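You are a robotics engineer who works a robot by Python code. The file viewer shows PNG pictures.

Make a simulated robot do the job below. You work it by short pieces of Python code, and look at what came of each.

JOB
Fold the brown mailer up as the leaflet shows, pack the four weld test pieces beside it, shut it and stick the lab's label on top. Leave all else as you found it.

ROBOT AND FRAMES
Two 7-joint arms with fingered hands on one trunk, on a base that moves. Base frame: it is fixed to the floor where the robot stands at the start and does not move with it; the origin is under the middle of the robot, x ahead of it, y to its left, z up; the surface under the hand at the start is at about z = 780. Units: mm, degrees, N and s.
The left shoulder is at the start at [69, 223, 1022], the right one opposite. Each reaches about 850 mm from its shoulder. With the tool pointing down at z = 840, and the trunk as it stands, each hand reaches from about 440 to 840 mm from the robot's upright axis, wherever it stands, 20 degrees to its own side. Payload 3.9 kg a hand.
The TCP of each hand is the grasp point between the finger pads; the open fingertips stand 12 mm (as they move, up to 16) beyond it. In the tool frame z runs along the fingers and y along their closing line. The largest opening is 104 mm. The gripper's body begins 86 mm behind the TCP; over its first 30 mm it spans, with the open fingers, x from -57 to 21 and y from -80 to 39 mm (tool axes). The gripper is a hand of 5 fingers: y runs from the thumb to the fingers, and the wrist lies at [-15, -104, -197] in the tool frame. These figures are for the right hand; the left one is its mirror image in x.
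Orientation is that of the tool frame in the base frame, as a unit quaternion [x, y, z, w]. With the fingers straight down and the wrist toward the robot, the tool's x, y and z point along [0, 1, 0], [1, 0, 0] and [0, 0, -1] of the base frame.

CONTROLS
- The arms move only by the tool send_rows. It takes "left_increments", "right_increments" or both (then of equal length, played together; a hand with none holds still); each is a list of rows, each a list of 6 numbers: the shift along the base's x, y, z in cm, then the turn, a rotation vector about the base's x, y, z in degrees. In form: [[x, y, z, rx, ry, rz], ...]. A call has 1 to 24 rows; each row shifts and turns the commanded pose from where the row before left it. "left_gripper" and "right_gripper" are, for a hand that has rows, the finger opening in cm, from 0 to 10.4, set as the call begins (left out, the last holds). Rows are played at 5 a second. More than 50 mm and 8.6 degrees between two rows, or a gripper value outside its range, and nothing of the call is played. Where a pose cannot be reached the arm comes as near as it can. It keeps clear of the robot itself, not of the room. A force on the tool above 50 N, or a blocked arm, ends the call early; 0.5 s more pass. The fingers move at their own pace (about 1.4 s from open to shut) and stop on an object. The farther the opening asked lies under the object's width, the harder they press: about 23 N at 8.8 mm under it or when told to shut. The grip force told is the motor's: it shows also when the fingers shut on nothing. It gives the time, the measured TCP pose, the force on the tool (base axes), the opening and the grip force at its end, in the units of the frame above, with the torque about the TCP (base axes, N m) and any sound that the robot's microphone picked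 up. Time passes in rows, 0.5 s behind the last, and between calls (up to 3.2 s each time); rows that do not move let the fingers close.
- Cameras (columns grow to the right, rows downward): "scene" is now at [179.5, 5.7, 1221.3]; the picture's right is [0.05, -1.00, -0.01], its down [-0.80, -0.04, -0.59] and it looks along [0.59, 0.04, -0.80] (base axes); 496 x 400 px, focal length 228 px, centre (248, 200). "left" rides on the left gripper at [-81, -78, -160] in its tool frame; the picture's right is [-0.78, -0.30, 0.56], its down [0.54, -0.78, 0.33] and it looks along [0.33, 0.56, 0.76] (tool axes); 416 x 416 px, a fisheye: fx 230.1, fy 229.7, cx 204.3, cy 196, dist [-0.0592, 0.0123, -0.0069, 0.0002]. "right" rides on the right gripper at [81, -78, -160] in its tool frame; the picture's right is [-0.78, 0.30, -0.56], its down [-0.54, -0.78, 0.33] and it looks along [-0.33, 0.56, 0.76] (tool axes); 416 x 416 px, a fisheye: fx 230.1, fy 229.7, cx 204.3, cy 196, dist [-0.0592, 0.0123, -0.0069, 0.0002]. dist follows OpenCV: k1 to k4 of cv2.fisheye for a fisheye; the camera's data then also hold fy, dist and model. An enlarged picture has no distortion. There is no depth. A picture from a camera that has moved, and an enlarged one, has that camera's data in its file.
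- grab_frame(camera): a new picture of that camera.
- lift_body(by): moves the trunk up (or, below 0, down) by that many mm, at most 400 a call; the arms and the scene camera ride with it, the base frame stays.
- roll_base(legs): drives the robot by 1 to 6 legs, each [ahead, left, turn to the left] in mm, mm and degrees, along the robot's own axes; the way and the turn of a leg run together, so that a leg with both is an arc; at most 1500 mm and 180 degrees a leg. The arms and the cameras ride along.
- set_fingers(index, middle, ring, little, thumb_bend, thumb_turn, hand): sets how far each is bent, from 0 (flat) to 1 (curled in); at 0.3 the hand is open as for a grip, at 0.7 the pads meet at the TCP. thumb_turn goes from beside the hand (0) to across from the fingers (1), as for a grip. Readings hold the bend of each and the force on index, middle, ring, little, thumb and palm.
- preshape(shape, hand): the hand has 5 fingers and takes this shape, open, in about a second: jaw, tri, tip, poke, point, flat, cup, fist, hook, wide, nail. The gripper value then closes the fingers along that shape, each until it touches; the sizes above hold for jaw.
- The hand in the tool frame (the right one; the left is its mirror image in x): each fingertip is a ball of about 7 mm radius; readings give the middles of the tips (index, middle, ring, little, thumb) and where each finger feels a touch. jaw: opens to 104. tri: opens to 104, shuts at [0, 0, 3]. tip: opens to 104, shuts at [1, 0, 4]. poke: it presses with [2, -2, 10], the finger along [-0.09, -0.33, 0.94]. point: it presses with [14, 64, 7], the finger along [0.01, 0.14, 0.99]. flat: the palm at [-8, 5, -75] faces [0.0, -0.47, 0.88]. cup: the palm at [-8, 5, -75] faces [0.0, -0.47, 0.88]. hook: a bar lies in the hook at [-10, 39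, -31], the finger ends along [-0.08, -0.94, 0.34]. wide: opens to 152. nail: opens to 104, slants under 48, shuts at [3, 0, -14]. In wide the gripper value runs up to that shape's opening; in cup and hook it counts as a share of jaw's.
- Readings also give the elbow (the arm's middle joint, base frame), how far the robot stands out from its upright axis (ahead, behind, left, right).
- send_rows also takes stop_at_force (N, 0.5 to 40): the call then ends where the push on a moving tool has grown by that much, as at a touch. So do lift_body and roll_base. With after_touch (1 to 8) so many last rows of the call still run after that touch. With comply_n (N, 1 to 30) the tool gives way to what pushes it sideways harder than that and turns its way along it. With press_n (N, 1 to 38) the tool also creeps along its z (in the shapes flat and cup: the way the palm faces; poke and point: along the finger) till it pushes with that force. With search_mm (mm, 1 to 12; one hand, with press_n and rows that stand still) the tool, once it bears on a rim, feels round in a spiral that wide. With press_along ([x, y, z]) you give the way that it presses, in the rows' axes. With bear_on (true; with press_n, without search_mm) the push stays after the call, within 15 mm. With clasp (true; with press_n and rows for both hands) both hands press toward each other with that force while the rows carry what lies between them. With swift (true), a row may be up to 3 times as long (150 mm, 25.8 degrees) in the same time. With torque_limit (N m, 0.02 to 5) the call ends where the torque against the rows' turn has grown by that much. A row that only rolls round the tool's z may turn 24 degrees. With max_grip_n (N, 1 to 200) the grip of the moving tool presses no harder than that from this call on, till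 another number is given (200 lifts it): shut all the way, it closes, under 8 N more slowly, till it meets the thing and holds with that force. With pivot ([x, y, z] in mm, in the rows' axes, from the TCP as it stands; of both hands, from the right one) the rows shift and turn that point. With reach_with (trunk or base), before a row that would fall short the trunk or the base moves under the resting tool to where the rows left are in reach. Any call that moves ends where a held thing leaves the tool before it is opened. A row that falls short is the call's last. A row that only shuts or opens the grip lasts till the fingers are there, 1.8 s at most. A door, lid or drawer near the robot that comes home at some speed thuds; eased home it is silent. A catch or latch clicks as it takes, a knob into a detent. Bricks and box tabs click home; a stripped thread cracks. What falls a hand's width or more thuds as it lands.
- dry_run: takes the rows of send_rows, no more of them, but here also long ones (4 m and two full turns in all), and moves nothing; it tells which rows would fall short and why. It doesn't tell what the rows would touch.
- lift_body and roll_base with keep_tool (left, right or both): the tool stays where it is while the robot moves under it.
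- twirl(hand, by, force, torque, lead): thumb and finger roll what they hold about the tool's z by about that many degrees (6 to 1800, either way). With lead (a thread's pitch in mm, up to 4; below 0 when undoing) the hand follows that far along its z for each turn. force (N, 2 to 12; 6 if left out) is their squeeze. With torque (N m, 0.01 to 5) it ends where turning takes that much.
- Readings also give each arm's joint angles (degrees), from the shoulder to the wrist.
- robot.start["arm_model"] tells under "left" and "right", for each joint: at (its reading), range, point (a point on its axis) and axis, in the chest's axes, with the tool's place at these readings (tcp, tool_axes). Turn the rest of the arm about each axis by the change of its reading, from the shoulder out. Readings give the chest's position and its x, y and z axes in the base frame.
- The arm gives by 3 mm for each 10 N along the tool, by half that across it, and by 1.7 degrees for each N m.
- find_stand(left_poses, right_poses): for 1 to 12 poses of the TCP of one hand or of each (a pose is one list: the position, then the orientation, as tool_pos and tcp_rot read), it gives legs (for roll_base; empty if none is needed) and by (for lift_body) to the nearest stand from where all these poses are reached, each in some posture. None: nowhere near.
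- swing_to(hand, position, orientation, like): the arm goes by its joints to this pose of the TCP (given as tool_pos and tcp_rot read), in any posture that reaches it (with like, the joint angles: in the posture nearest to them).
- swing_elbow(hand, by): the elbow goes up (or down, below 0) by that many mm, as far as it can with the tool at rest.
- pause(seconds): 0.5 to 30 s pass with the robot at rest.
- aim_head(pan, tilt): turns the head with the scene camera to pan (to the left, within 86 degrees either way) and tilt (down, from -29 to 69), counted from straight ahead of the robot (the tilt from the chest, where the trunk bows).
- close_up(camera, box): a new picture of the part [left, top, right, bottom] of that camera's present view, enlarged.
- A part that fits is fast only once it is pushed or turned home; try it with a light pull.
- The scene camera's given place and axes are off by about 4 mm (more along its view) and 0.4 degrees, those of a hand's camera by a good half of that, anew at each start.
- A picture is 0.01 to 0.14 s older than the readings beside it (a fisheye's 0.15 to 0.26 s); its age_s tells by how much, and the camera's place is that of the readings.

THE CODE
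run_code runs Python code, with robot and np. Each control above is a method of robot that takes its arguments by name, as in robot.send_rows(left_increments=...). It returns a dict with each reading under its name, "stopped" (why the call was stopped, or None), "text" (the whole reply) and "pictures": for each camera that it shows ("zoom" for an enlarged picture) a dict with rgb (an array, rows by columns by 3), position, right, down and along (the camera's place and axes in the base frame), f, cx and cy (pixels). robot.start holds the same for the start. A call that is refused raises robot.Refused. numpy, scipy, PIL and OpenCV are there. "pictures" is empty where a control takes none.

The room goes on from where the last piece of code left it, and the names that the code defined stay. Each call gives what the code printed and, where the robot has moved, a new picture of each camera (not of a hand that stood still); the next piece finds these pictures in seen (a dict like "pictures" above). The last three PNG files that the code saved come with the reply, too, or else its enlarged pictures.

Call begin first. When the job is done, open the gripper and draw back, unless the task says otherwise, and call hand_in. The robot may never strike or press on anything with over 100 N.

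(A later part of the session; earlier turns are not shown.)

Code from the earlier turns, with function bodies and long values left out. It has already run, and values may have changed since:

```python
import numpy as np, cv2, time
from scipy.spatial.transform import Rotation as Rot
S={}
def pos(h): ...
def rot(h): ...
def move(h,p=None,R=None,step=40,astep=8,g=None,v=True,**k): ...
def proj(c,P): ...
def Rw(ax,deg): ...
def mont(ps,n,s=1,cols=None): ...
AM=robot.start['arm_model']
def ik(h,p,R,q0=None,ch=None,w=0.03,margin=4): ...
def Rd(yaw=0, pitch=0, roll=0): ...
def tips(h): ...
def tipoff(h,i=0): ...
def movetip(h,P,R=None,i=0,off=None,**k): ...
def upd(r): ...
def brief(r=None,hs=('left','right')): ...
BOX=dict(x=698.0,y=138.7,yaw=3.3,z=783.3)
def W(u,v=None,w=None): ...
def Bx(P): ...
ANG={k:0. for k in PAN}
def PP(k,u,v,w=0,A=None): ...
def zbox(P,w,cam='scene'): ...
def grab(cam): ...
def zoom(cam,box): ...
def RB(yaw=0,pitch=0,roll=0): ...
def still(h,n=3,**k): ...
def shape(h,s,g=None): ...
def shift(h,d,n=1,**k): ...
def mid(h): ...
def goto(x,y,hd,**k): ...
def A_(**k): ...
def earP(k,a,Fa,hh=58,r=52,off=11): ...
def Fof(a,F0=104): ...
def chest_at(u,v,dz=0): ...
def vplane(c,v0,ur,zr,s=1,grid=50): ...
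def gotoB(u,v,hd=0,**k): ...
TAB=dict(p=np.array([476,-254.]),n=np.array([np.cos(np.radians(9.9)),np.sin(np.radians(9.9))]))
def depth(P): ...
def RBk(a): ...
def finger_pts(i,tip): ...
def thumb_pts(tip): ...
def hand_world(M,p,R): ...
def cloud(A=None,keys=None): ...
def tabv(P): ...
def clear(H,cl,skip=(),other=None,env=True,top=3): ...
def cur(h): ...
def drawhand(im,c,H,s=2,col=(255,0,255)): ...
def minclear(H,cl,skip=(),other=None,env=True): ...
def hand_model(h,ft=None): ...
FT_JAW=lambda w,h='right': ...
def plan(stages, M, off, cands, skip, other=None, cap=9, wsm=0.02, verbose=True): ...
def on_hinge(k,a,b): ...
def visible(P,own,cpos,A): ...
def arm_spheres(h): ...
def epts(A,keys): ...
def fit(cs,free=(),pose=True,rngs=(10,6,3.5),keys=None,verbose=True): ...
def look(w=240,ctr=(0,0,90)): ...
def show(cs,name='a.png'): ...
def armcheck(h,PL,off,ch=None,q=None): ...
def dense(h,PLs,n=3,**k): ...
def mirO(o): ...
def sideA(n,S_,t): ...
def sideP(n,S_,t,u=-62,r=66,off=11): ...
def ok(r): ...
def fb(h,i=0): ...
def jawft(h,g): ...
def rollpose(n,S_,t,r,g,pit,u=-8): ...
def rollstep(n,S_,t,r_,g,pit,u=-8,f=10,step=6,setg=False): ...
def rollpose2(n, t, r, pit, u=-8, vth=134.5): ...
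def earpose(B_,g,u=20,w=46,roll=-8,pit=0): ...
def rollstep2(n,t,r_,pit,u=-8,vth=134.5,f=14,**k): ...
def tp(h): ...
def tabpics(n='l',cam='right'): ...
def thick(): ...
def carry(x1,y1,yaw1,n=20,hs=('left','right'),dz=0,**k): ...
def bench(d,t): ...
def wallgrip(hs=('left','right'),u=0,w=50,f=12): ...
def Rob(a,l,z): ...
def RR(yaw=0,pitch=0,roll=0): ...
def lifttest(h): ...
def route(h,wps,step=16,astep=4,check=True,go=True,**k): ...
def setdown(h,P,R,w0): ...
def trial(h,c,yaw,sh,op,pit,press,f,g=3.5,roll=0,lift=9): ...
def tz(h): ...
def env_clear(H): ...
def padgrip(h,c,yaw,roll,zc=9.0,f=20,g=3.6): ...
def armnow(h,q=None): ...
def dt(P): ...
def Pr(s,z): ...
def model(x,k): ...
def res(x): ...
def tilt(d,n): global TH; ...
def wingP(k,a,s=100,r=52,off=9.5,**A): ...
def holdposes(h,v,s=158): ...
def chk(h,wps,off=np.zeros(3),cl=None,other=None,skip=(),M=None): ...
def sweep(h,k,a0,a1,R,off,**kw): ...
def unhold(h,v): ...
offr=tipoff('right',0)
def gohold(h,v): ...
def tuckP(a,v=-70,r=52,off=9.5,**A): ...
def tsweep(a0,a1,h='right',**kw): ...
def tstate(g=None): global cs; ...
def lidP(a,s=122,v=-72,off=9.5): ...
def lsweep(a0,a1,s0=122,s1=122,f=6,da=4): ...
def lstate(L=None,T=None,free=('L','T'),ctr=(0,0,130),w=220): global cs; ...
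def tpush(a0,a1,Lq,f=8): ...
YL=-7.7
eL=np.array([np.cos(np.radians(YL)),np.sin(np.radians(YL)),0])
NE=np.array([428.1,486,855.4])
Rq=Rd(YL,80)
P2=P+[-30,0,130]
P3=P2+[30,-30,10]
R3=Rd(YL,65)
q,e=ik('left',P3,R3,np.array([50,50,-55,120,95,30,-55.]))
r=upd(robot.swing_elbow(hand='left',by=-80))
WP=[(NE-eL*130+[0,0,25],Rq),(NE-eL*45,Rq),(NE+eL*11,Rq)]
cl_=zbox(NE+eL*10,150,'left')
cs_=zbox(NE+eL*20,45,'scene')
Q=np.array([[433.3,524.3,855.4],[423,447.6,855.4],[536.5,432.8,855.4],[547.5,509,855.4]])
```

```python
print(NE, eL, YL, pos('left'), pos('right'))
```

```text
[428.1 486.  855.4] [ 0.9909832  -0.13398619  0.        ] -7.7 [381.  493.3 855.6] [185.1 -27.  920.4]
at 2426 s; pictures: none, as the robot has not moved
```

```python
a=zbox(NE,110,'scene'); b=grab('left'); c=zbox(NE+20*eL,170,'left'); d=grab('scene')
mont([a,c],'a.png',1); mont([b,d],'b.png',1.5)
brief(None)
print(tips('left').round(1)); print(S.keys())
```

```text
left pos [381.  493.3 855.6] tip [386.8 483.3 876.6] F [0.2, 0.1, -0.2] gap 30.9 ff [0.0, 0.1, 0.0, 0.0, 0.0, 0.0] J [58, 49, -71, 95, 98, 51, -41] touch None
right pos [185.1 -27.  920.4] tip [214.6  64.4 945.3] F [0.0, 0.1, 0.1] gap 50.6 ff [0.1, 0.0, 0.0, 0.0, 0.0, 0.1] J [62, 71, -22, 115, 105, -87, -20] touch None
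[[386.8 483.3 876.6]
 [390.8 501.  876.6]
 [328.2 526.4 858.4]
 [324.9 537.7 858.4]
 [380.5 493.6 832.6]]
dict_keys(['stopped', 'taken', 'clock', 'left_tool_pos', 'left_tcp_rot', 'left_force', 'left_mean force', 'left_ft_torque', 'left_finger_gap', 'left_gripper_force', 'left_shape', 'left_bend', 'left_finger forces', 'left_fingertips', 'left_joint angles', 'left_elbow', 'right_tool_pos', 'right_tcp_rot', 'right_force', 'right_mean force', 'right_ft_torque', 'right_finger_gap', 'right_gripper_force', 'right_shape', 'right_bend', 'right_finger forces', 'right_fingertips', 'right_joint angles', 'right_elbow', 'trunk travel left (down, up)', 'robot x, y, heading', 'stands out', 'chest position', 'chest axes', 'head pan, tilt', "left joints allow a turn about the tool's z of", "right joints allow a turn about the tool's z of", 'right hand out of reach, approached as far as the arm can', 'stopped in row 17 (right hand)', 'stopped in row 14 (right hand)', 'stopped in row 18 (right hand)', 'stopped in row 10 (right hand)', 'stopped in row 10 (left hand)', 'left_still pressing with', 'stopped in row 12 (right hand)', 'stopped in row 11 (right hand)', 'stopped in row 11 (left hand)', 'stopped in row 14 (left hand)', 'stopped in row 5 (left hand)', 'stopped in row 12 (left hand)', 'stopped in row 3 (left hand)', 'stopped in row 16 (left hand)', 'stopped in row 19 (left hand)', 'stopped in row 8 (left hand)', 'stopped in row 2 (left hand)', 'stopped in row 7 (left hand)', 'stopped in row 8 (right hand)', 'right_still pressing with', 'stopped in row 3 (right hand)', 'stopped in row 13 (left hand)', 'stopped in row 13 (right hand)', 'stopped in row 9 (left hand)', 'stopped in row 9 (right hand)', 'left hand out of reach, approached as far as the arm can', 'stopped in row 23 (left hand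)', 'stopped in row 1 (left hand)', 'heard', 'stopped in row 2 (right hand)', 'stopped in row 1 (right hand)', 'stopped in row 16 (right hand)'])
at 2426 s; pictures: a.png, b.png
```

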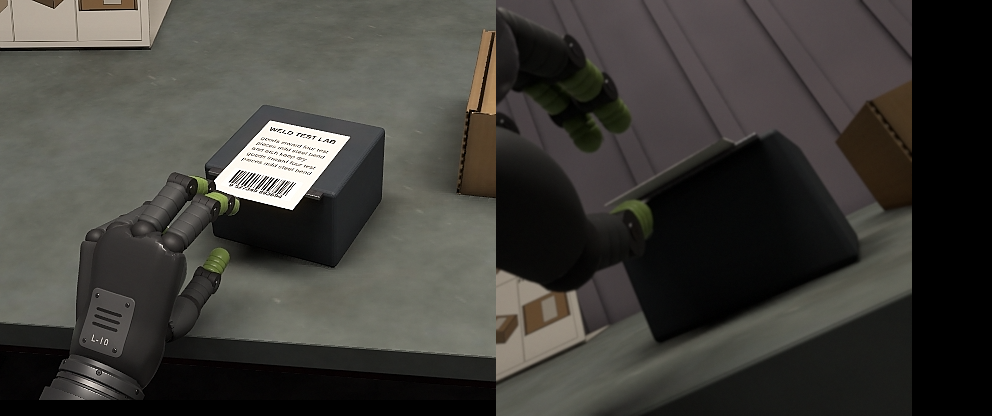

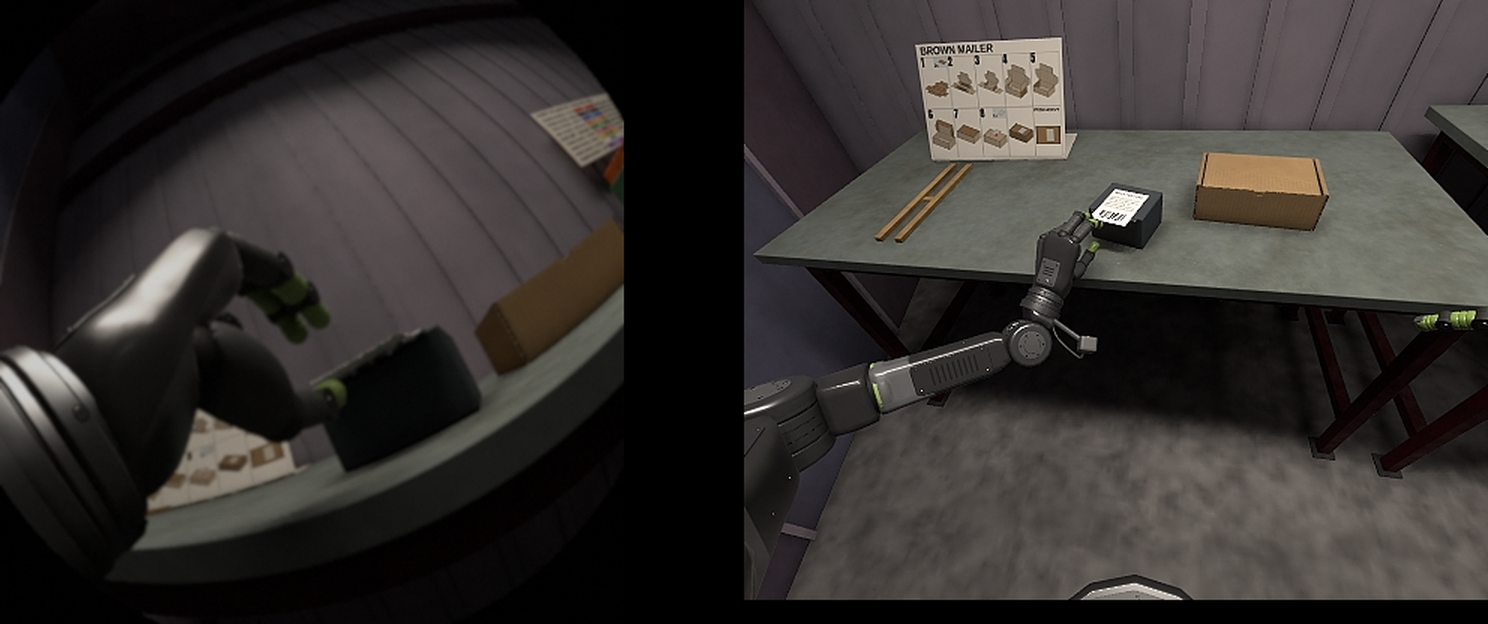

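```python
z=zoom('scene',[150,66,216,106]); z2=zoom('scene',[130,20,170,55])
mont([z,z2],'a.png',1.6)
```

```text
at 2426 s; pictures: a.png
```

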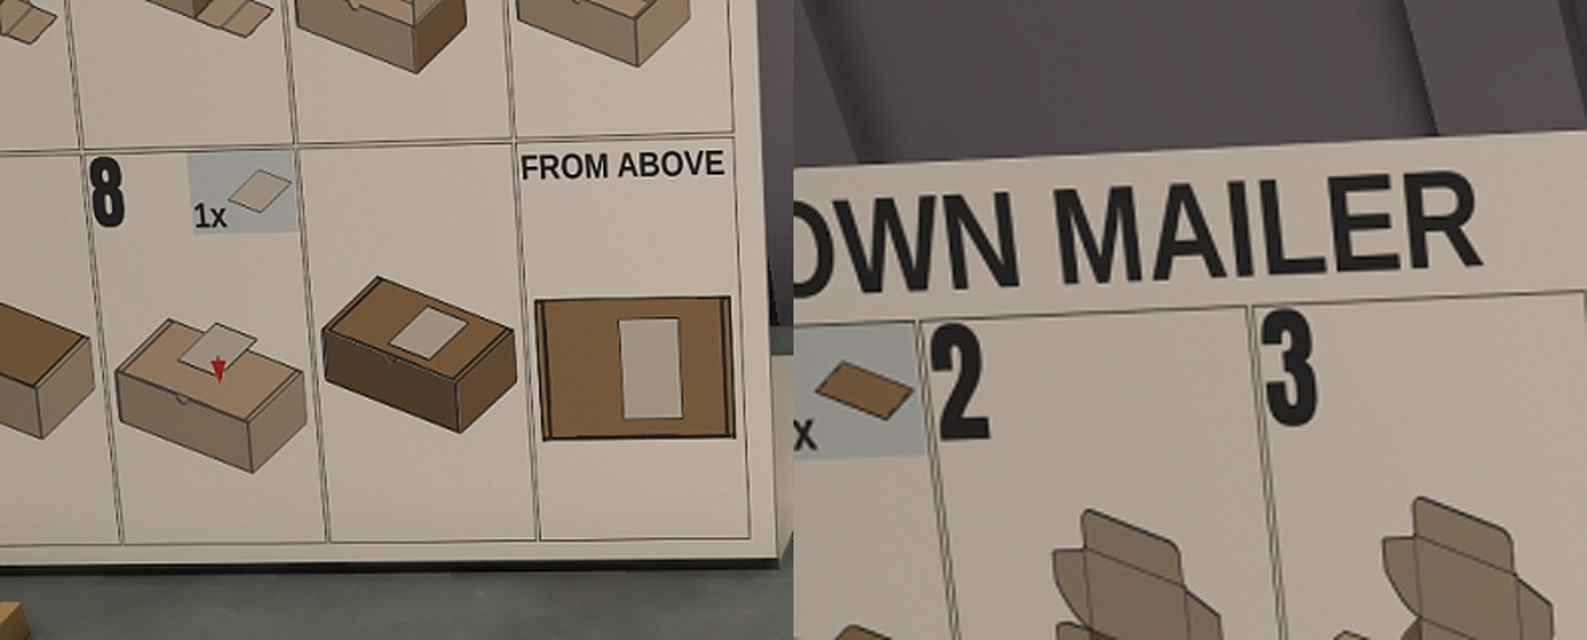

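```python
Pt=NE+0*eL+[0,0,0.6]
r=move('left',Pt,Rq,step=5,stop_at_force=2.5)
print(r.get('stopped'))
print(((tips('left')-NE)@eL).round(1), tips('left')[:,2].round(1))
a=zbox(NE,80,'scene'); c=zbox(NE+10*eL,140,'left')
mont([a,c],'a.png',1.6)
```

```text
left pos [430.1 485.9 855.5] tip [435.9 475.9 876.5] F [-0.1, 0.6, 0.2] gap 30.9 ff [0.0, 0.0, 0.0, 0.0, 0.0, 0.0] J [63, 42, -72, 83, 96, 48, -37] touch None
None
[  9.1  10.6 -54.7 -59.6   1.5] [876.5 876.6 858.2 858.3 832.5]
at 2429 s; pictures: scene, left, a.png
```

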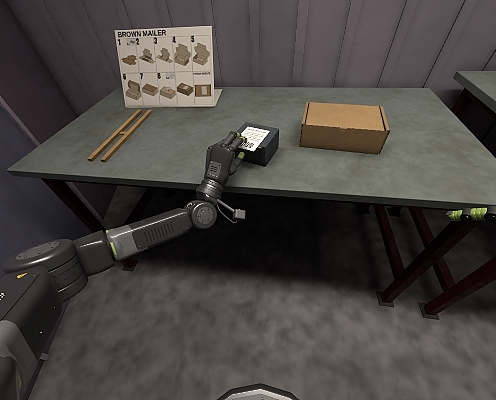

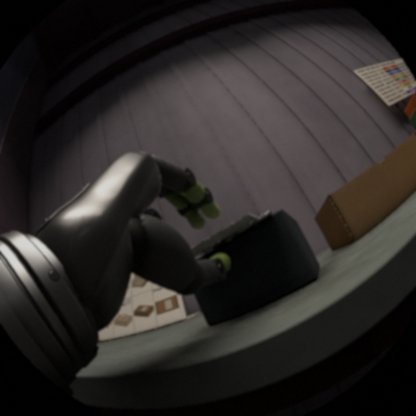

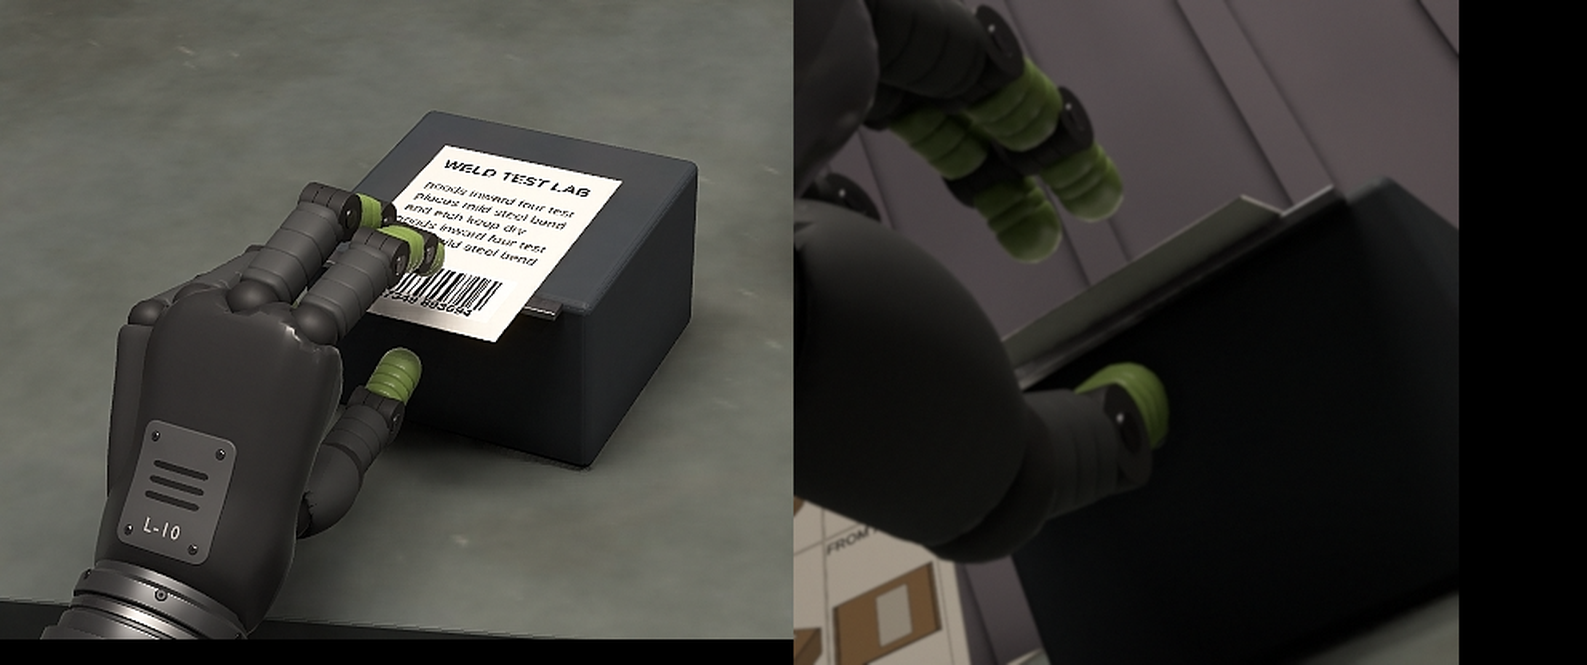

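```python
r=shift('left',8*eL+[0,0,1.0],3,stop_at_force=2.5); brief(r,('left',))
r=still('left',4,left_gripper=1.2); brief(r,('left',))
print(((tips('left')-NE)@eL).round(1), tips('left')[:,2].round(1))
a=zbox(NE,80,'scene'); c=zbox(NE+10*eL,140,'left')
mont([a,c],'a.png',1.6)
```

```text
left pos [436.6 483.8 858.2] tip [442.4 473.8 879.2] F [-0.1, -0.4, -0.1] gap 30.9 ff [0.0, 0.0, 0.0, 0.0, 0.1, 0.0] J [64, 41, -72, 82, 95, 47, -36] touch None
left pos [436.4 483.8 857.9] tip [440.6 474.8 870.3] F [0.1, 0.3, -0.7] gap 13.3 ff [0.0, 0.0, 0.0, 0.0, 0.1, 0.0] J [63, 41, -72, 82, 95, 47, -36] touch None
[ 13.9  14.9 -46.6 -53.5  10.1] [870.3 870.3 860.8 860.8 843.7]
at 2432 s; pictures: scene, left, a.png
```

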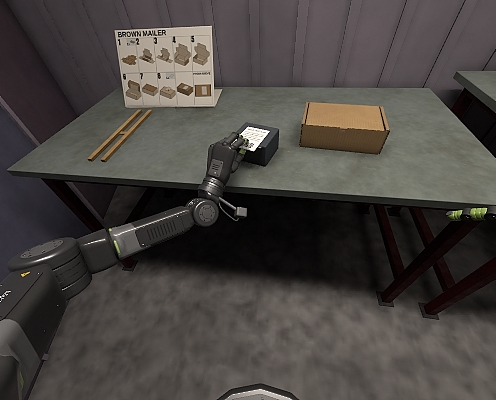

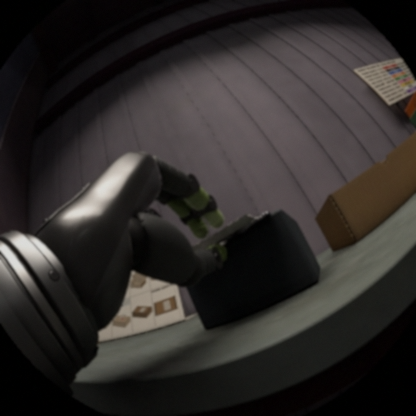

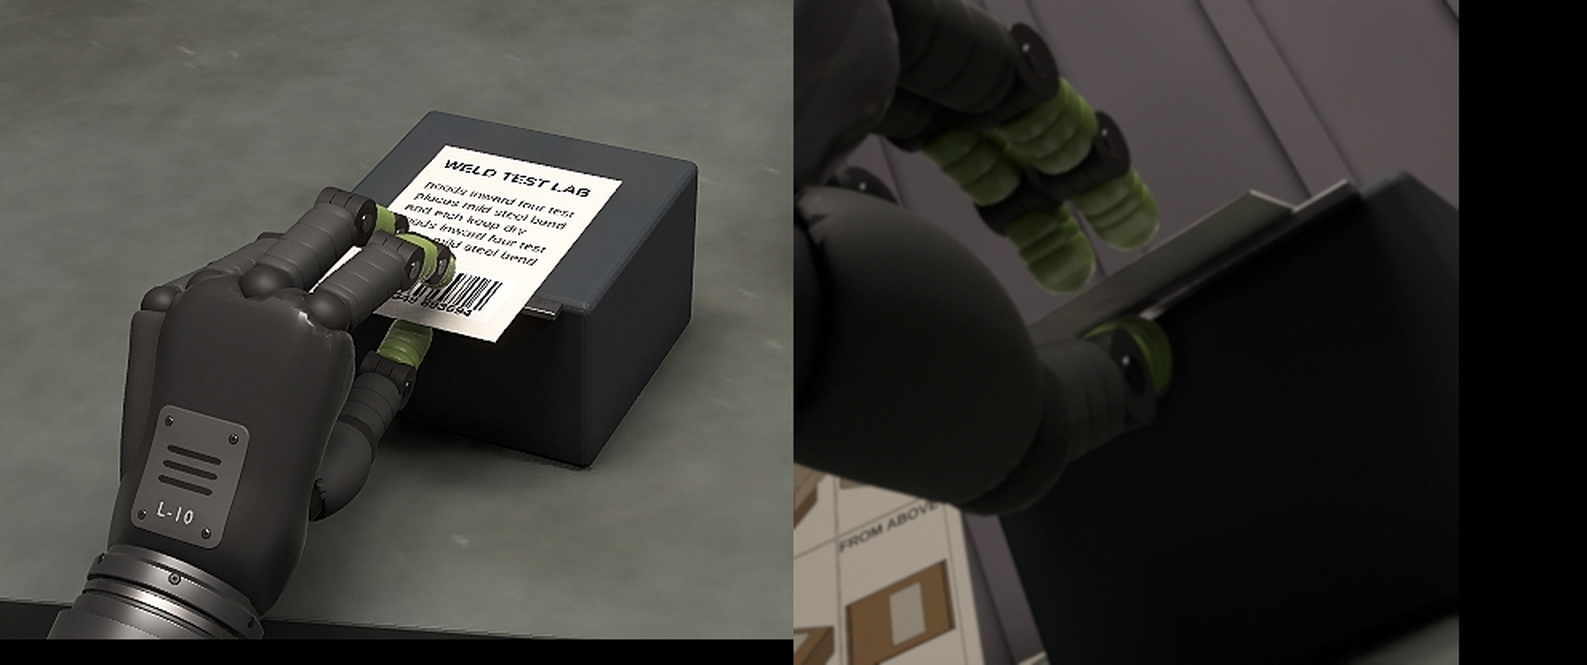

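```python
r=shift('left',[0,0,-1.4]+1.0*eL,2); brief(r,('left',))
r=still('left',6,left_gripper=0,max_grip_n=12); brief(r,('left',))
print(((tips('left')-NE)@eL).round(1), tips('left')[:,2].round(1), S['left_gripper_force'], S['left_mean force'])
a=zbox(NE,80,'scene'); c=zbox(NE+10*eL,140,'left')
mont([a,c],'a.png',1.6)
```

```text
left pos [436.9 483.2 854.5] tip [441.1 474.2 866.9] F [0.6, -0.3, -0.5] gap 13.4 ff [0.0, 0.0, 0.1, 0.0, 0.0, 0.1] J [64, 41, -72, 81, 95, 47, -36] touch None
left pos [437.6 483.  855.2] tip [441.  474.2 860.8] F [0.6, 0.7, 2.3] gap 0.2 ff [4.3, 7.6, 0.1, 0.0, 9.8, 0.0] J [64, 41, -72, 81, 96, 47, -36] touch [array([440.9, 474.3, 855.7]), array([444. , 491.5, 854.8]), None, None, array([438.7, 481.7, 855.1])]
[ 14.4  15.  -52.1 -57.4  10.2] [860.8 860.2 859.1 860.5 849.8] 11.4 [-0.05, -0.15, 1.0]
at 2434 s; pictures: scene, left, a.png
```

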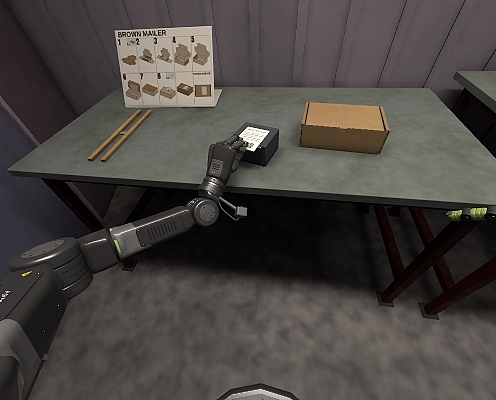

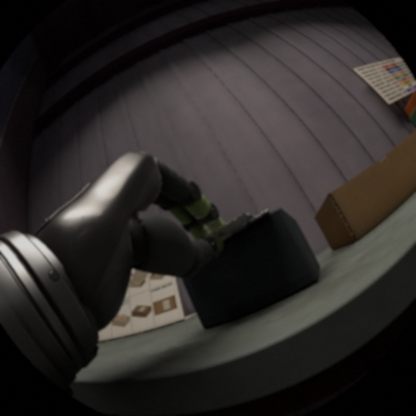

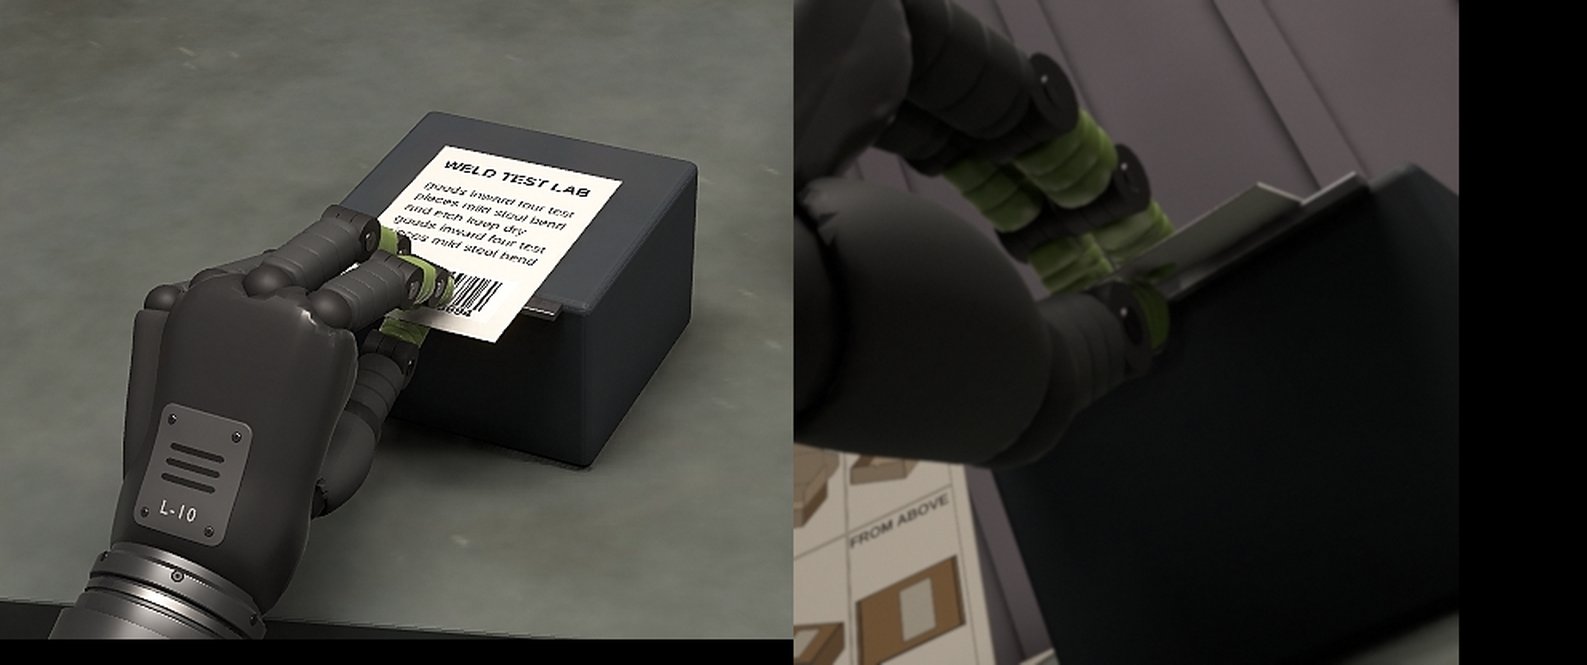

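```python
for i in range(3):
    r=shift('left',[0,0,2.5]-1.0*eL,2,stop_at_force=6); print(r.get('stopped'),pos('left').round(1),S['left_force'],S['left_ft_torque'],S['left_finger forces'],r.get('heard'))
    if r.get('stopped'): break
a=zbox(NE+30*eL,80,'scene'); c=zbox(NE+20*eL,140,'left')
mont([a,c],'a.png',1.6)
```

```text
None [437.3 482.8 855.5] [3.3, -0.3, 0.5] [0.01, -0.03, -0.01] [3.8, 7.0, 0.0, 0.0, 10.2, 0.0] None
None [435.7 485.5 860. ] [-0.8, 0.9, 0.1] [0.01, -0.03, 0.02] [4.4, 6.6, 0.0, 0.1, 10.8, 0.0] None
None [434.5 485.6 861.5] [-0.3, -0.4, 1.0] [-0.01, -0.05, -0.01] [4.1, 6.8, 0.0, 0.0, 10.6, 0.0] None
at 2437 s; pictures: scene, left, a.png
```

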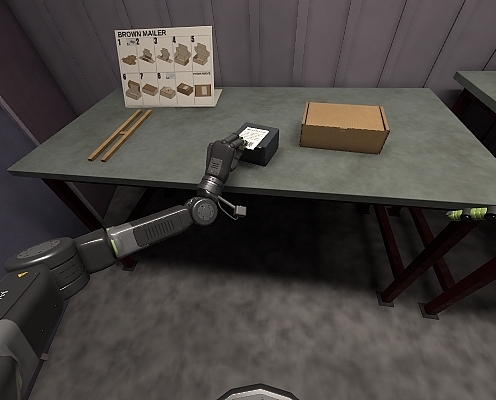

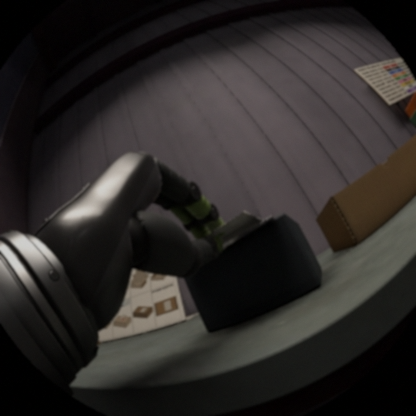

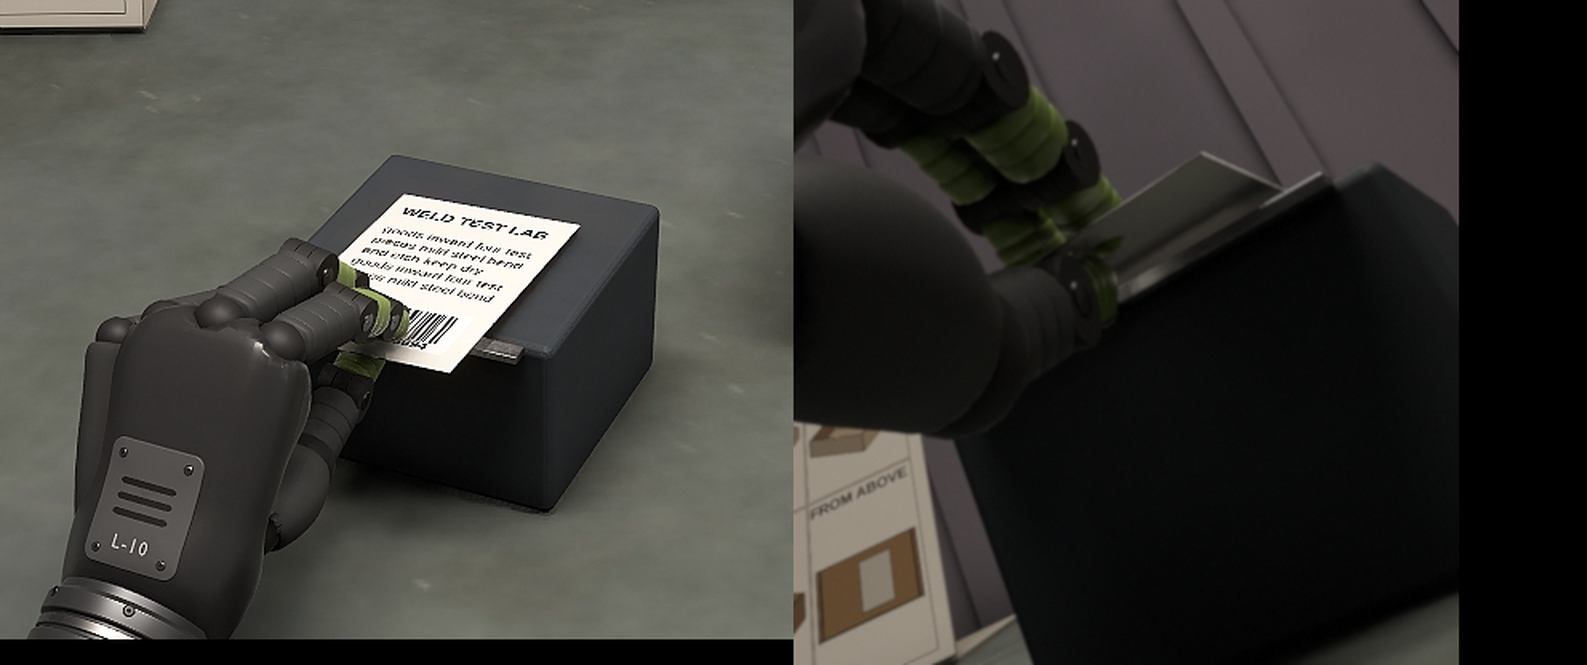

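```python
r=shift('left',[0,0,45]-5*eL,12,stop_at_force=6); brief(r,('left',))
p=pos('left')
a=zbox(p+40*eL,80,'scene'); c=zbox(p+40*eL,170,'left')
mont([a,c],'a.png',1.6)
```

```text
left pos [429.1 486.  907.5] tip [431.9 477.8 913.1] F [-0.2, -0.2, -0.9] gap 0.2 ff [4.3, 5.6, 0.0, 0.0, 9.8, 0.0] J [66, 45, -70, 90, 105, 43, -45] touch [array([431.1, 477.4, 908.2]), array([434. , 493.7, 906.6]), None, None, array([432.4, 486.7, 906. ])]
at 2440 s; pictures: scene, left, a.png
```

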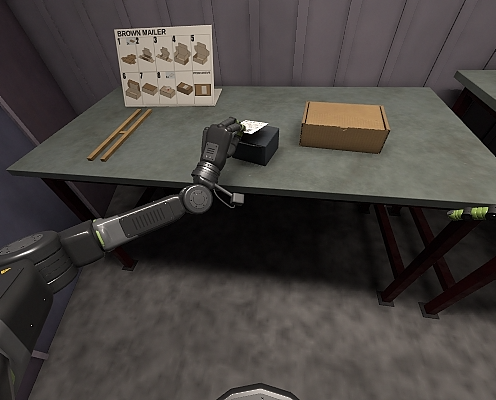

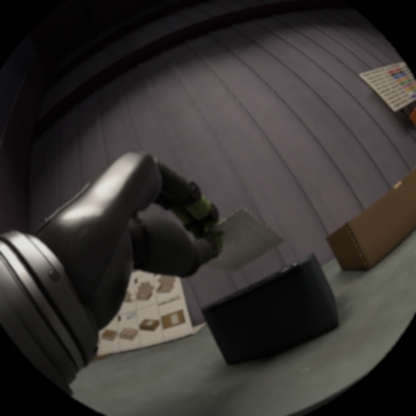

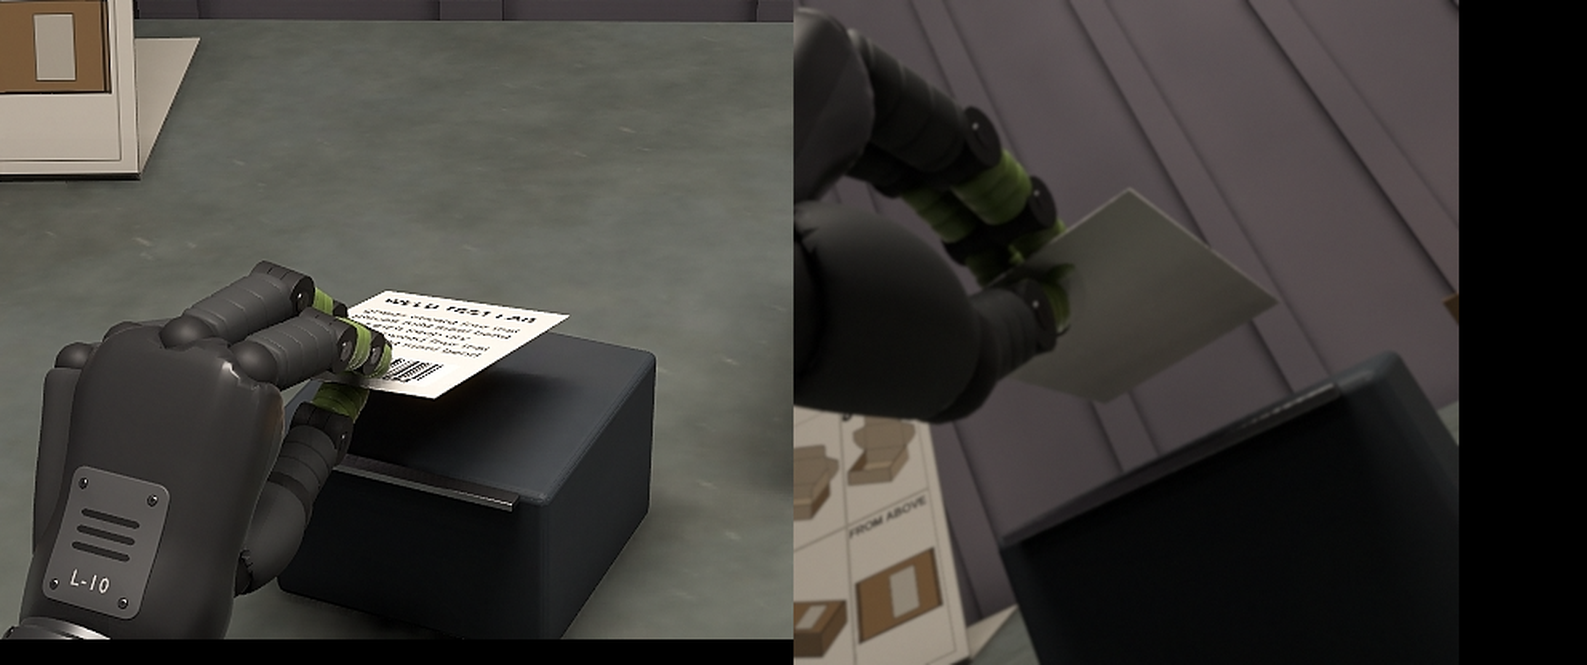

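```python
def A(u,v): return ((u+.5)/1.6-.5,(v+.5)/1.6-.5)
def C(u,v): return ((u+.5)/1.6-.5-496,(v+.5)/1.6-.5)
obs={'fl':(A(387,290),C(1103,402)),'fr':(A(570,315),C(1278,300)),'nr':(A(437,398.5),C(1130,188))}
from scipy.optimize import least_squares
LW,LL=76.3,114.3
LC={'nl':[0,LW/2,0],'nr':[0,-LW/2,0],'fl':[LL,LW/2,0],'fr':[LL,-LW/2,0]}
def labfit(obs,cams,x0):
    def res(x):
        R=Rot.from_euler('ZYX',x[3:],degrees=True); out=[]
        for k,os_ in obs.items():
            P=R.apply(LC[k])+x[:3]
            for c_,o in zip(cams,os_):
                if o is not None: out+=list(proj(c_,P)[0]-np.array(o))
        return out
    s=least_squares(res,x0); return s.x,np.round(s.fun,1)
x,f=labfit(obs,[a,c],np.r_[p-10*eL,YL,15,0]); print(x.round(1),f)
RL=Rot.from_euler('ZYX',x[3:],degrees=True)
LAB={'p':rot('left').inv().apply(x[:3]-pos('left')),'R':rot('left').inv()*RL}
print(LAB['p'].round(1),LAB['R'].as_matrix().round(2))
print(((tips('left')-x[:3])@RL.as_matrix()).round(1))
```

```text
[421.2 488.2 910.4  -7.9  13.9  -3.1] [-1.6  0.2  1.5 -0.8 -1.3 -0.2  1.  -0.5 -2.8 -1.1  2.2 -0.1]
[ 1.   1.4 -8.5] [[ 0.    1.    0.05]
 [-0.06 -0.05  1.  ]
 [ 1.   -0.    0.06]]
[[ 11.   -9.    5.1]
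 [ 12.1   7.4   5.3]
 [-56.5  24.6  -7.6]
 [-61.6  36.7  -9. ]
 [ 10.1  -0.6  -5.1]]
at 2440 s; pictures: none, as the robot has not moved
```

```python
print(bench(-412,276), S['robot x, y, heading'], TAB, BOX, ANG, PP)
```

```text
[ 22.68252595 -52.9446153 ] [-267.4, 231.8, 4.7] {'p': array([ 476., -254.]), 'n': array([0.98510933, 0.1719291 ])} {'x': 674, 'y': 225.2, 'yaw': 4.2, 'z': 783.3} {'base': 0.0, 'F': 91.40263221587114, 'B': 87.59962743285354, 'L': 91.5, 'T': 89, 'EFl': 97.15112602531697, 'EBl': 96.00763868668474, 'Sl': 90, 'Rl': 90, 'Il': 90, 'Wl': 96, 'EFr': 94.49375772073631, 'EBr': 93.67660837738998, 'Sr': 90, 'Rr': 90, 'Ir': 90, 'Wr': 96.12653928131733} <function PP at 0x7f66029e7ec0>
at 2440 s; pictures: none, as the robot has not moved
```

```python
def ikb(h,P,R,base,q0=None):
    x0,y0,h0=S['robot x, y, heading']; D=Rw([0,0,1],h0-base[2])
    P2=D.apply(np.array(P,float)-[base[0],base[1],0])+[x0,y0,0]
    return ik(h,P2,D*R,q0)
WT=82.5
def labpose(pitch,dz=0,u=57,v=-20,roll=0):
    R=RB(0,pitch,0); RL=R*LAB['R']
    e=RL.as_euler('ZYX',degrees=True)
    RL2=Rot.from_euler('ZYX',[BOX['yaw'],e[1],roll],degrees=True); R=RL2*LAB['R'].inv()
    pn=W(u,v,WT+dz)-RL2.apply([LL,0,0])
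    return pn-R.apply(LAB['p']),R,e[1]
M=hand_model('left'); cl=cloud()
for pt in (60,65,70,75,80,85):
    P,R,e=labpose(pt)
    print(pt,round(e,1),Bx(P).round(),clear(hand_world(M,P,R),cl,top=4))
    for base in [(23,-53,5),(-20,-30,5),(0,20,5)]:
        print('    ',base,ikb('left',P,R,base))
print(tipoff('right',0), offr, tips('right').round(), rot('right').as_matrix().round(2))
```

```text
60 33.7 [-31. -21. 140.] [('wrist-table', 98.5), ('wrist-disp', 174.9), ('cam-neigh', 387.8)]
     (23, -53, 5) (array([ 78.8,  55.1, -78.6, 118.3, 156.1,  59.5, -87.4]), 0.0)
     (-20, -30, 5) (array([ 81.3,  47.2, -79.4, 109. , 156.9,  58. , -88. ]), 0.0)
     (0, 20, 5) (array([ 79.5,  41.4, -78.6, 113. , 156.6,  66.5, -92.7]), 0.0)
65 28.7 [-36. -21. 132.] [('wrist-table', 71.2), ('wrist-disp', 168.3), ('cam-neigh', 385.6)]
     (23, -53, 5) (array([ 72.6,  54.6, -76.4, 117.6, 145.1,  59.7, -83.3]), 0.0)
     (-20, -30, 5) (array([ 75.4,  46.7, -76.9, 108.5, 146.1,  57.9, -84.1]), 0.0)
     (0, 20, 5) (array([ 74. ,  40.9, -76.9, 112.4, 146.3,  65.7, -89.8]), 0.0)
70 23.7 [-40. -21. 124.] [('wrist-table', 43.5), ('wrist-disp', 164.3), ('cam-neigh', 384.8)]
     (23, -53, 5) (array([ 66.6,  53.6, -74.1, 115.9, 134.2,  59.8, -78.9]), 0.0)
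     (-20, -30, 5) (array([ 69.6,  45.7, -74.3, 106.9, 135.2,  57.7, -79.9]), 0.0)
     (0, 20, 5) (array([ 68.5,  40.1, -75. , 110.8, 135.7,  64.6, -86.5]), 0.0)
75 18.7 [-43. -21. 116.] [('t2-L', 15.2), ('t3-L', 15.7), ('wrist-table', 15.8), ('t1-F', 23.0)]
     (23, -53, 5) (array([ 61.3,  52.1, -71.9, 113.3, 123.4,  60.2, -74.1]), 0.0)
     (-20, -30, 5) (array([ 64.4,  44.2, -71.8, 104.4, 124.3,  57.7, -74.9]), 0.0)
     (0, 20, 5) (array([ 63.3,  38.9, -72.9, 108.2, 125.1,  63.5, -82.3]), 0.0)
80 13.7 [-46. -21. 107.] [('wrist-table', -11.8), ('t2-L', 4.1), ('t3-L', 5.1), ('t2-F', 9.6)]
     (23, -53, 5) (array([ 57. ,  50.2, -70.4, 109.7, 113. ,  61.2, -68.7]), 0.0)
     (-20, -30, 5) (array([ 60.3,  42.4, -70. , 100.9, 113.5,  58.3, -69.1]), 0.0)
     (0, 20, 5) (array([ 59. ,  37.4, -71.2, 104.7, 114.5,  63. , -77.1]), 0.0)
85 8.7 [-48. -21.  98.] [('wrist-table', -39.0), ('t2-L', -7.1), ('t3-L', -5.3), ('t2-T', -4.3)]
     (23, -53, 5) (array([ 54.1,  48.1, -69.9, 105.3, 103.4,  63.3, -62.9]), 0.0)
     (-20, -30, 5) (array([ 57.7,  40.4, -69.6,  96.4, 103.6,  60.4, -62.7]), 0.0)
     (0, 20, 5) (array([ 56.1,  35.7, -70.5, 100.3, 104.5,  63.7, -71. ]), 0.0)
[ 12.2  95.4 -24.5] [ 11.5  95.9 -23.6] [[214.  64. 946.]
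 [190. -39. 977.]
 [203. -48. 984.]
 [213. -52. 988.]
 [182.   7. 948.]] [[-0.9   0.43  0.  ]
 [ 0.43  0.9   0.  ]
 [ 0.    0.   -1.  ]]
at 2440 s; pictures: none, as the robot has not moved
```

```python
r=shift('right',[0,0,90],3); r=shape('right','point'); brief(r,('right',))
offp=tipoff('right',0); print(offp.round(1), np.round([tipoff('right',i) for i in range(5)]))
Mr=hand_model('right')
P,R,e=labpose(70); HL=hand_world(M,P,R)
for base in [(23,-53,5),(23,-20,8)]:
  for yaw,pt,ro in [(85,0,0),(60,0,0),(60,15,0),(45,15,0),(75,15,0),(75,30,0),(45,0,0)]:
    Rr=RB(yaw,pt,ro); out=[]
    for T in [W(47,-20,95),W(-48,10,90)]:
        Pr=T-Rr.apply(offp); out.append(ikb('right',Pr,Rr,base))
    Pr=W(47,-20,95)-Rr.apply(offp)
    print(base,yaw,pt,[(q.round().astype(int).tolist(),e_) for q,e_ in out],clear(hand_world(Mr,Pr,Rr),cl,other=HL,top=3))
print(np.array(AM['right']['range']).tolist())
```

```text
right pos [ 183.4  -28.5 1009.8] tip [ 197.8   34.  1010.2] F [-0.3, -0.2, -0.2] gap 0.1 ff [0.0, 0.0, 0.1, 0.0, 0.0, 0.1] J [82, 63, -24, 107, 107, -103, -13] touch None
[13.6 62.7 -0.1] [[ 14.  63.  -0.]
 [-10.  -7. -57.]
 [-26. -10. -64.]
 [-36. -10. -67.]
 [ 17.  30. -27.]]
(23, -53, 5) 85 0 [([104, -18, -50, 7, 84, -71, -62], 62.1), ([106, -19, -80, 16, 111, -72, -52], 3.9)] [('i3-L', 5.1), ('i2-L', 19.7), ('t3-o_i3', 65.4)]
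(23, -53, 5) 60 0 [([106, -19, -80, 11, 102, -62, -33], 12.0), ([93, -8, -60, 56, 65, -73, -2], 0.0)] [('i3-L', 5.1), ('i2-L', 19.7), ('t2-o_i3', 47.2)]
(23, -53, 5) 60 15 [([91, -7, -53, 39, 73, -55, -26], 0.1), ([81, -1, -56, 72, 57, -61, 0], 0.0)] [('i3-L', 5.1), ('t2-L', 18.2), ('t3-L', 18.7)]
(23, -53, 5) 45 15 [([86, -4, -56, 56, 50, -56, 7], 0.0), ([79, -3, -57, 80, 37, -68, 24], 0.0)] [('i3-L', 5.1), ('t2-L', 18.0), ('t3-L', 18.5)]
(23, -53, 5) 75 15 [([100, -16, -44, 8, 88, -62, -62], 17.1), ([85, -4, -53, 56, 76, -62, -29], 0.0)] [('i3-L', 5.1), ('t2-L', 18.3), ('t3-L', 18.8)]
(23, -53, 5) 75 30 [([94, -14, -35, 8, 96, -57, -76], 5.1), ([74, 0, -48, 63, 80, -51, -38], 0.0)] [('t2-L', 2.5), ('t3-L', 3.0), ('m2-L', 5.1)]
(23, -53, 5) 45 0 [([100, -15, -61, 29, 65, -66, -4], 0.1), ([92, -8, -62, 64, 54, -76, 20], 0.0)] [('i3-L', 5.1), ('i2-L', 19.6), ('t2-o_i3', 33.4)]
(23, -20, 8) 85 0 [([105, -13, -50, 7, 84, -75, -64], 41.1), ([95, -6, -54, 40, 81, -79, -41], 0.1)] [('i3-L', 5.1), ('i2-L', 19.7), ('t3-o_i3', 65.4)]
(23, -20, 8) 60 0 [([99, -6, -56, 31, 73, -70, -25], 0.1), ([90, 2, -58, 68, 64, -76, 1], 0.0)] [('i3-L', 5.1), ('i2-L', 19.7), ('t2-o_i3', 47.2)]
(23, -20, 8) 60 15 [([86, 4, -51, 54, 70, -59, -20], 0.0), ([78, 8, -52, 81, 56, -64, 1], 0.0)] [('i3-L', 5.1), ('t2-L', 18.2), ('t3-L', 18.7)]
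(23, -20, 8) 45 15 [([83, 5, -53, 68, 49, -61, 8], 0.0), ([76, 6, -54, 90, 38, -71, 24], 0.0)] [('i3-L', 5.1), ('t2-L', 18.0), ('t3-L', 18.5)]
(23, -20, 8) 75 15 [([96, -6, -45, 20, 86, -66, -57], 0.2), ([82, 6, -51, 67, 76, -65, -25], 0.0)] [('i3-L', 5.1), ('t2-L', 18.3), ('t3-L', 18.8)]
(23, -20, 8) 75 30 [([84, 0, -38, 34, 92, -59, -62], 0.1), ([71, 8, -45, 72, 80, -53, -35], 0.0)] [('t2-L', 2.5), ('t3-L', 3.0), ('m2-L', 5.1)]
(23, -20, 8) 45 0 [([95, -2, -59, 48, 61, -71, 3], 0.0), ([88, 1, -59, 76, 53, -80, 22], 0.0)] [('i3-L', 5.1), ('i2-L', 19.6), ('t2-o_i3', 33.4)]
[[-66.0, 170.0], [-23.0, 147.0], [-147.0, 147.0], [2.0, 144.0], [-164.0, 164.0], [-115.0, 115.0], [-172.0, 172.0]]
at 2442 s; pictures: scene, right
```

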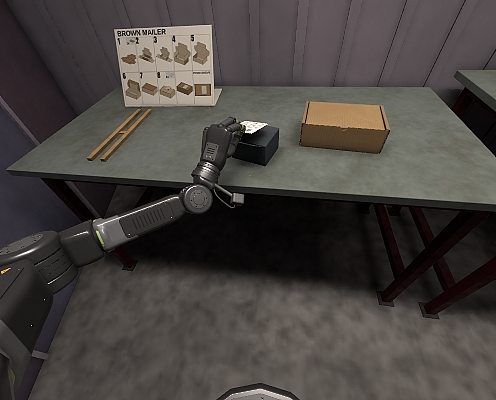

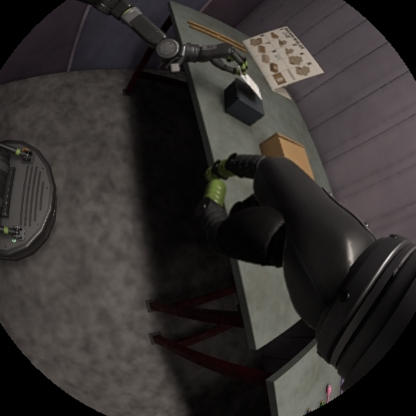

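```python
P,R,e=labpose(70)
Rc=Rw([0,0,1],-3.3)*R
r=move('left',pos('left')+[-10,0,60],None,step=15,v=False)
r=move('left',[345,405,995],Rc,step=15,astep=3)
print(r.get('stopped'))
c=zbox(pos('left')+[40,0,-10],170,'left'); mont([c],'a.png',1.3)
```

```text
left pos [342.  404.2 995.1] tip [347.1 396.1 999.4] F [-1.1, -0.4, 0.1] gap 0.2 ff [4.5, 5.8, 0.0, 0.0, 10.2, 0.0] J [77, 44, -72, 122, 150, 66, -97] touch [array([344.3, 394.7, 994.9]), array([345.7, 413.4, 994.2]), None, None, array([345.8, 404.9, 993.6])]
None
at 2446 s; pictures: scene, left, a.png
```

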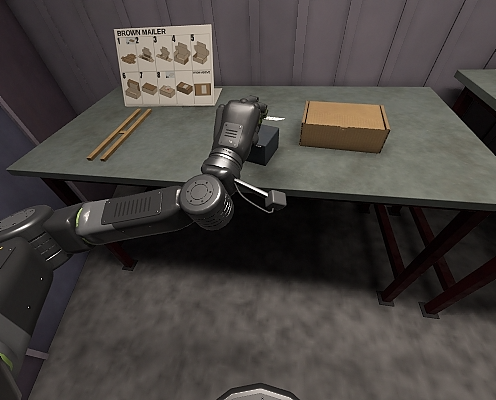

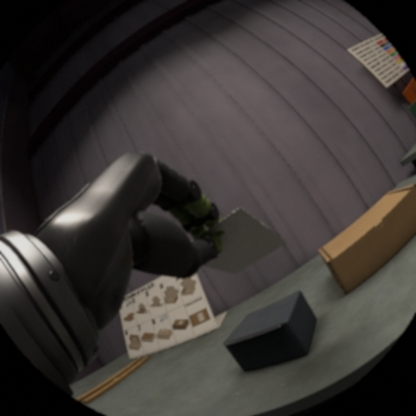

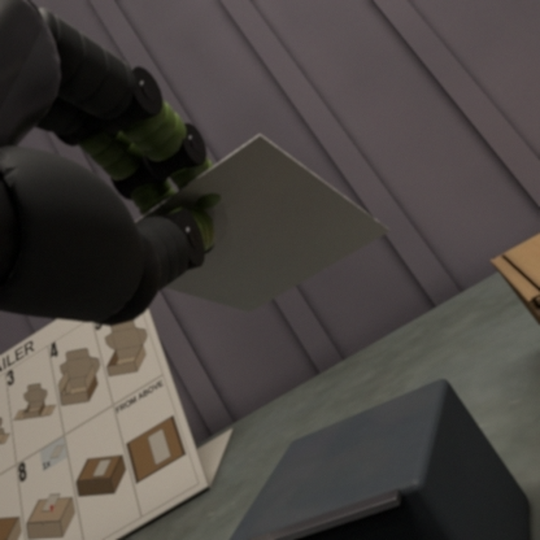

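```python
print(S['left_elbow'],S['right_elbow'],S['stands out'])
goto(23,-10,8)
r=upd(robot.aim_head(pan=10,tilt=42))
brief(r); armnow('left'); armnow('right')
print(Bx(pos('left')).round(), Bx(tips('right')[0]).round())
```

```text
[-6.2, 695.3, 920.5] [-2.5, -257.4, 983.5] [636.0, 433.0, 508.0, 589.0]
base [24.6, -1.8, 8.2]
left pos [627.  204.4 994.1] tip [632.6 196.7 998.4] F [-0.2, -0.1, -1.0] gap 0.2 ff [4.3, 5.7, 0.0, 0.0, 10.0, 0.0] J [77, 44, -72, 122, 151, 66, -97] touch [array([630.1, 196. , 994.1]), array([630.2, 214.7, 993.1]), None, None, array([629.8, 205.3, 992.6])]
right pos [ 495.2 -235.7 1011. ] tip [ 505.7 -172.4 1011.4] F [-0.9, -0.2, 0.4] gap 0.1 ff [0.0, 0.0, 0.1, 0.0, 0.1, 0.0] J [82, 63, -24, 107, 107, -103, -13] touch None
left [ 77.  44. -72. 122. 151.  66. -97.] [262. 471. 920.] {'table': 109, 'neigh': 479, 'disp': 95}
right [  82.   63.  -24.  107.  107. -103.  -13.] [ 324. -479.  981.] {'table': 275, 'neigh': 100, 'disp': 665}
[-48. -17. 211.] [-197. -384.  228.]
at 2450 s; pictures: scene, right, left
```

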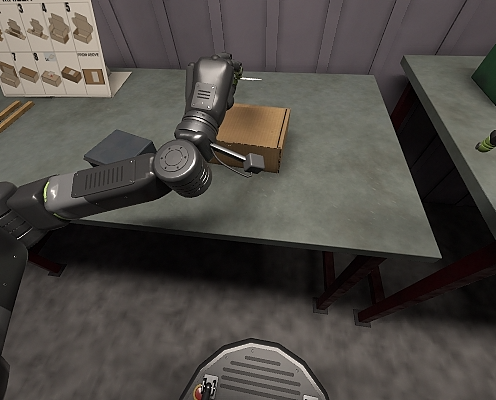

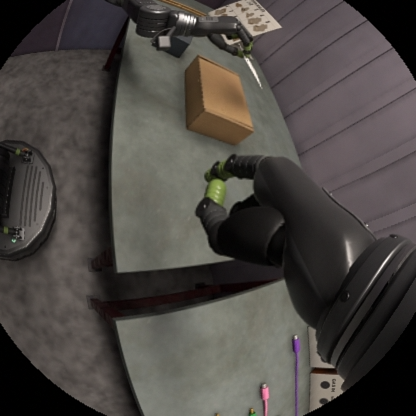

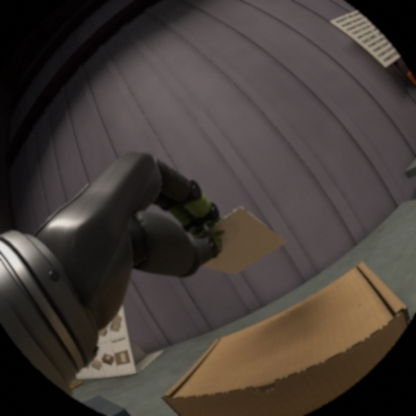

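```python
P,R,e=labpose(70); q,er=ik('left',P,R); armnow('left',q)
Rr=RB(55,8,0)
r=movetip('right',W(20,-170,200),Rr,off=offp,step=30)
```

```text
left [ 68.  42. -76. 115. 135.  64. -85.] [250. 461. 882.] {'table': 52, 'neigh': 469, 'disp': 78}
right pos [684.7  -4.7 974.5] tip [704.9  55.6 982.9] F [0.8, -0.2, -0.2] gap 0.1 ff [0.1, 0.1, 0.0, 0.0, 0.0, 0.1] J [92, 24, -43, 75, 74, -84, -10] touch None
at 2453 s; pictures: scene, right
```

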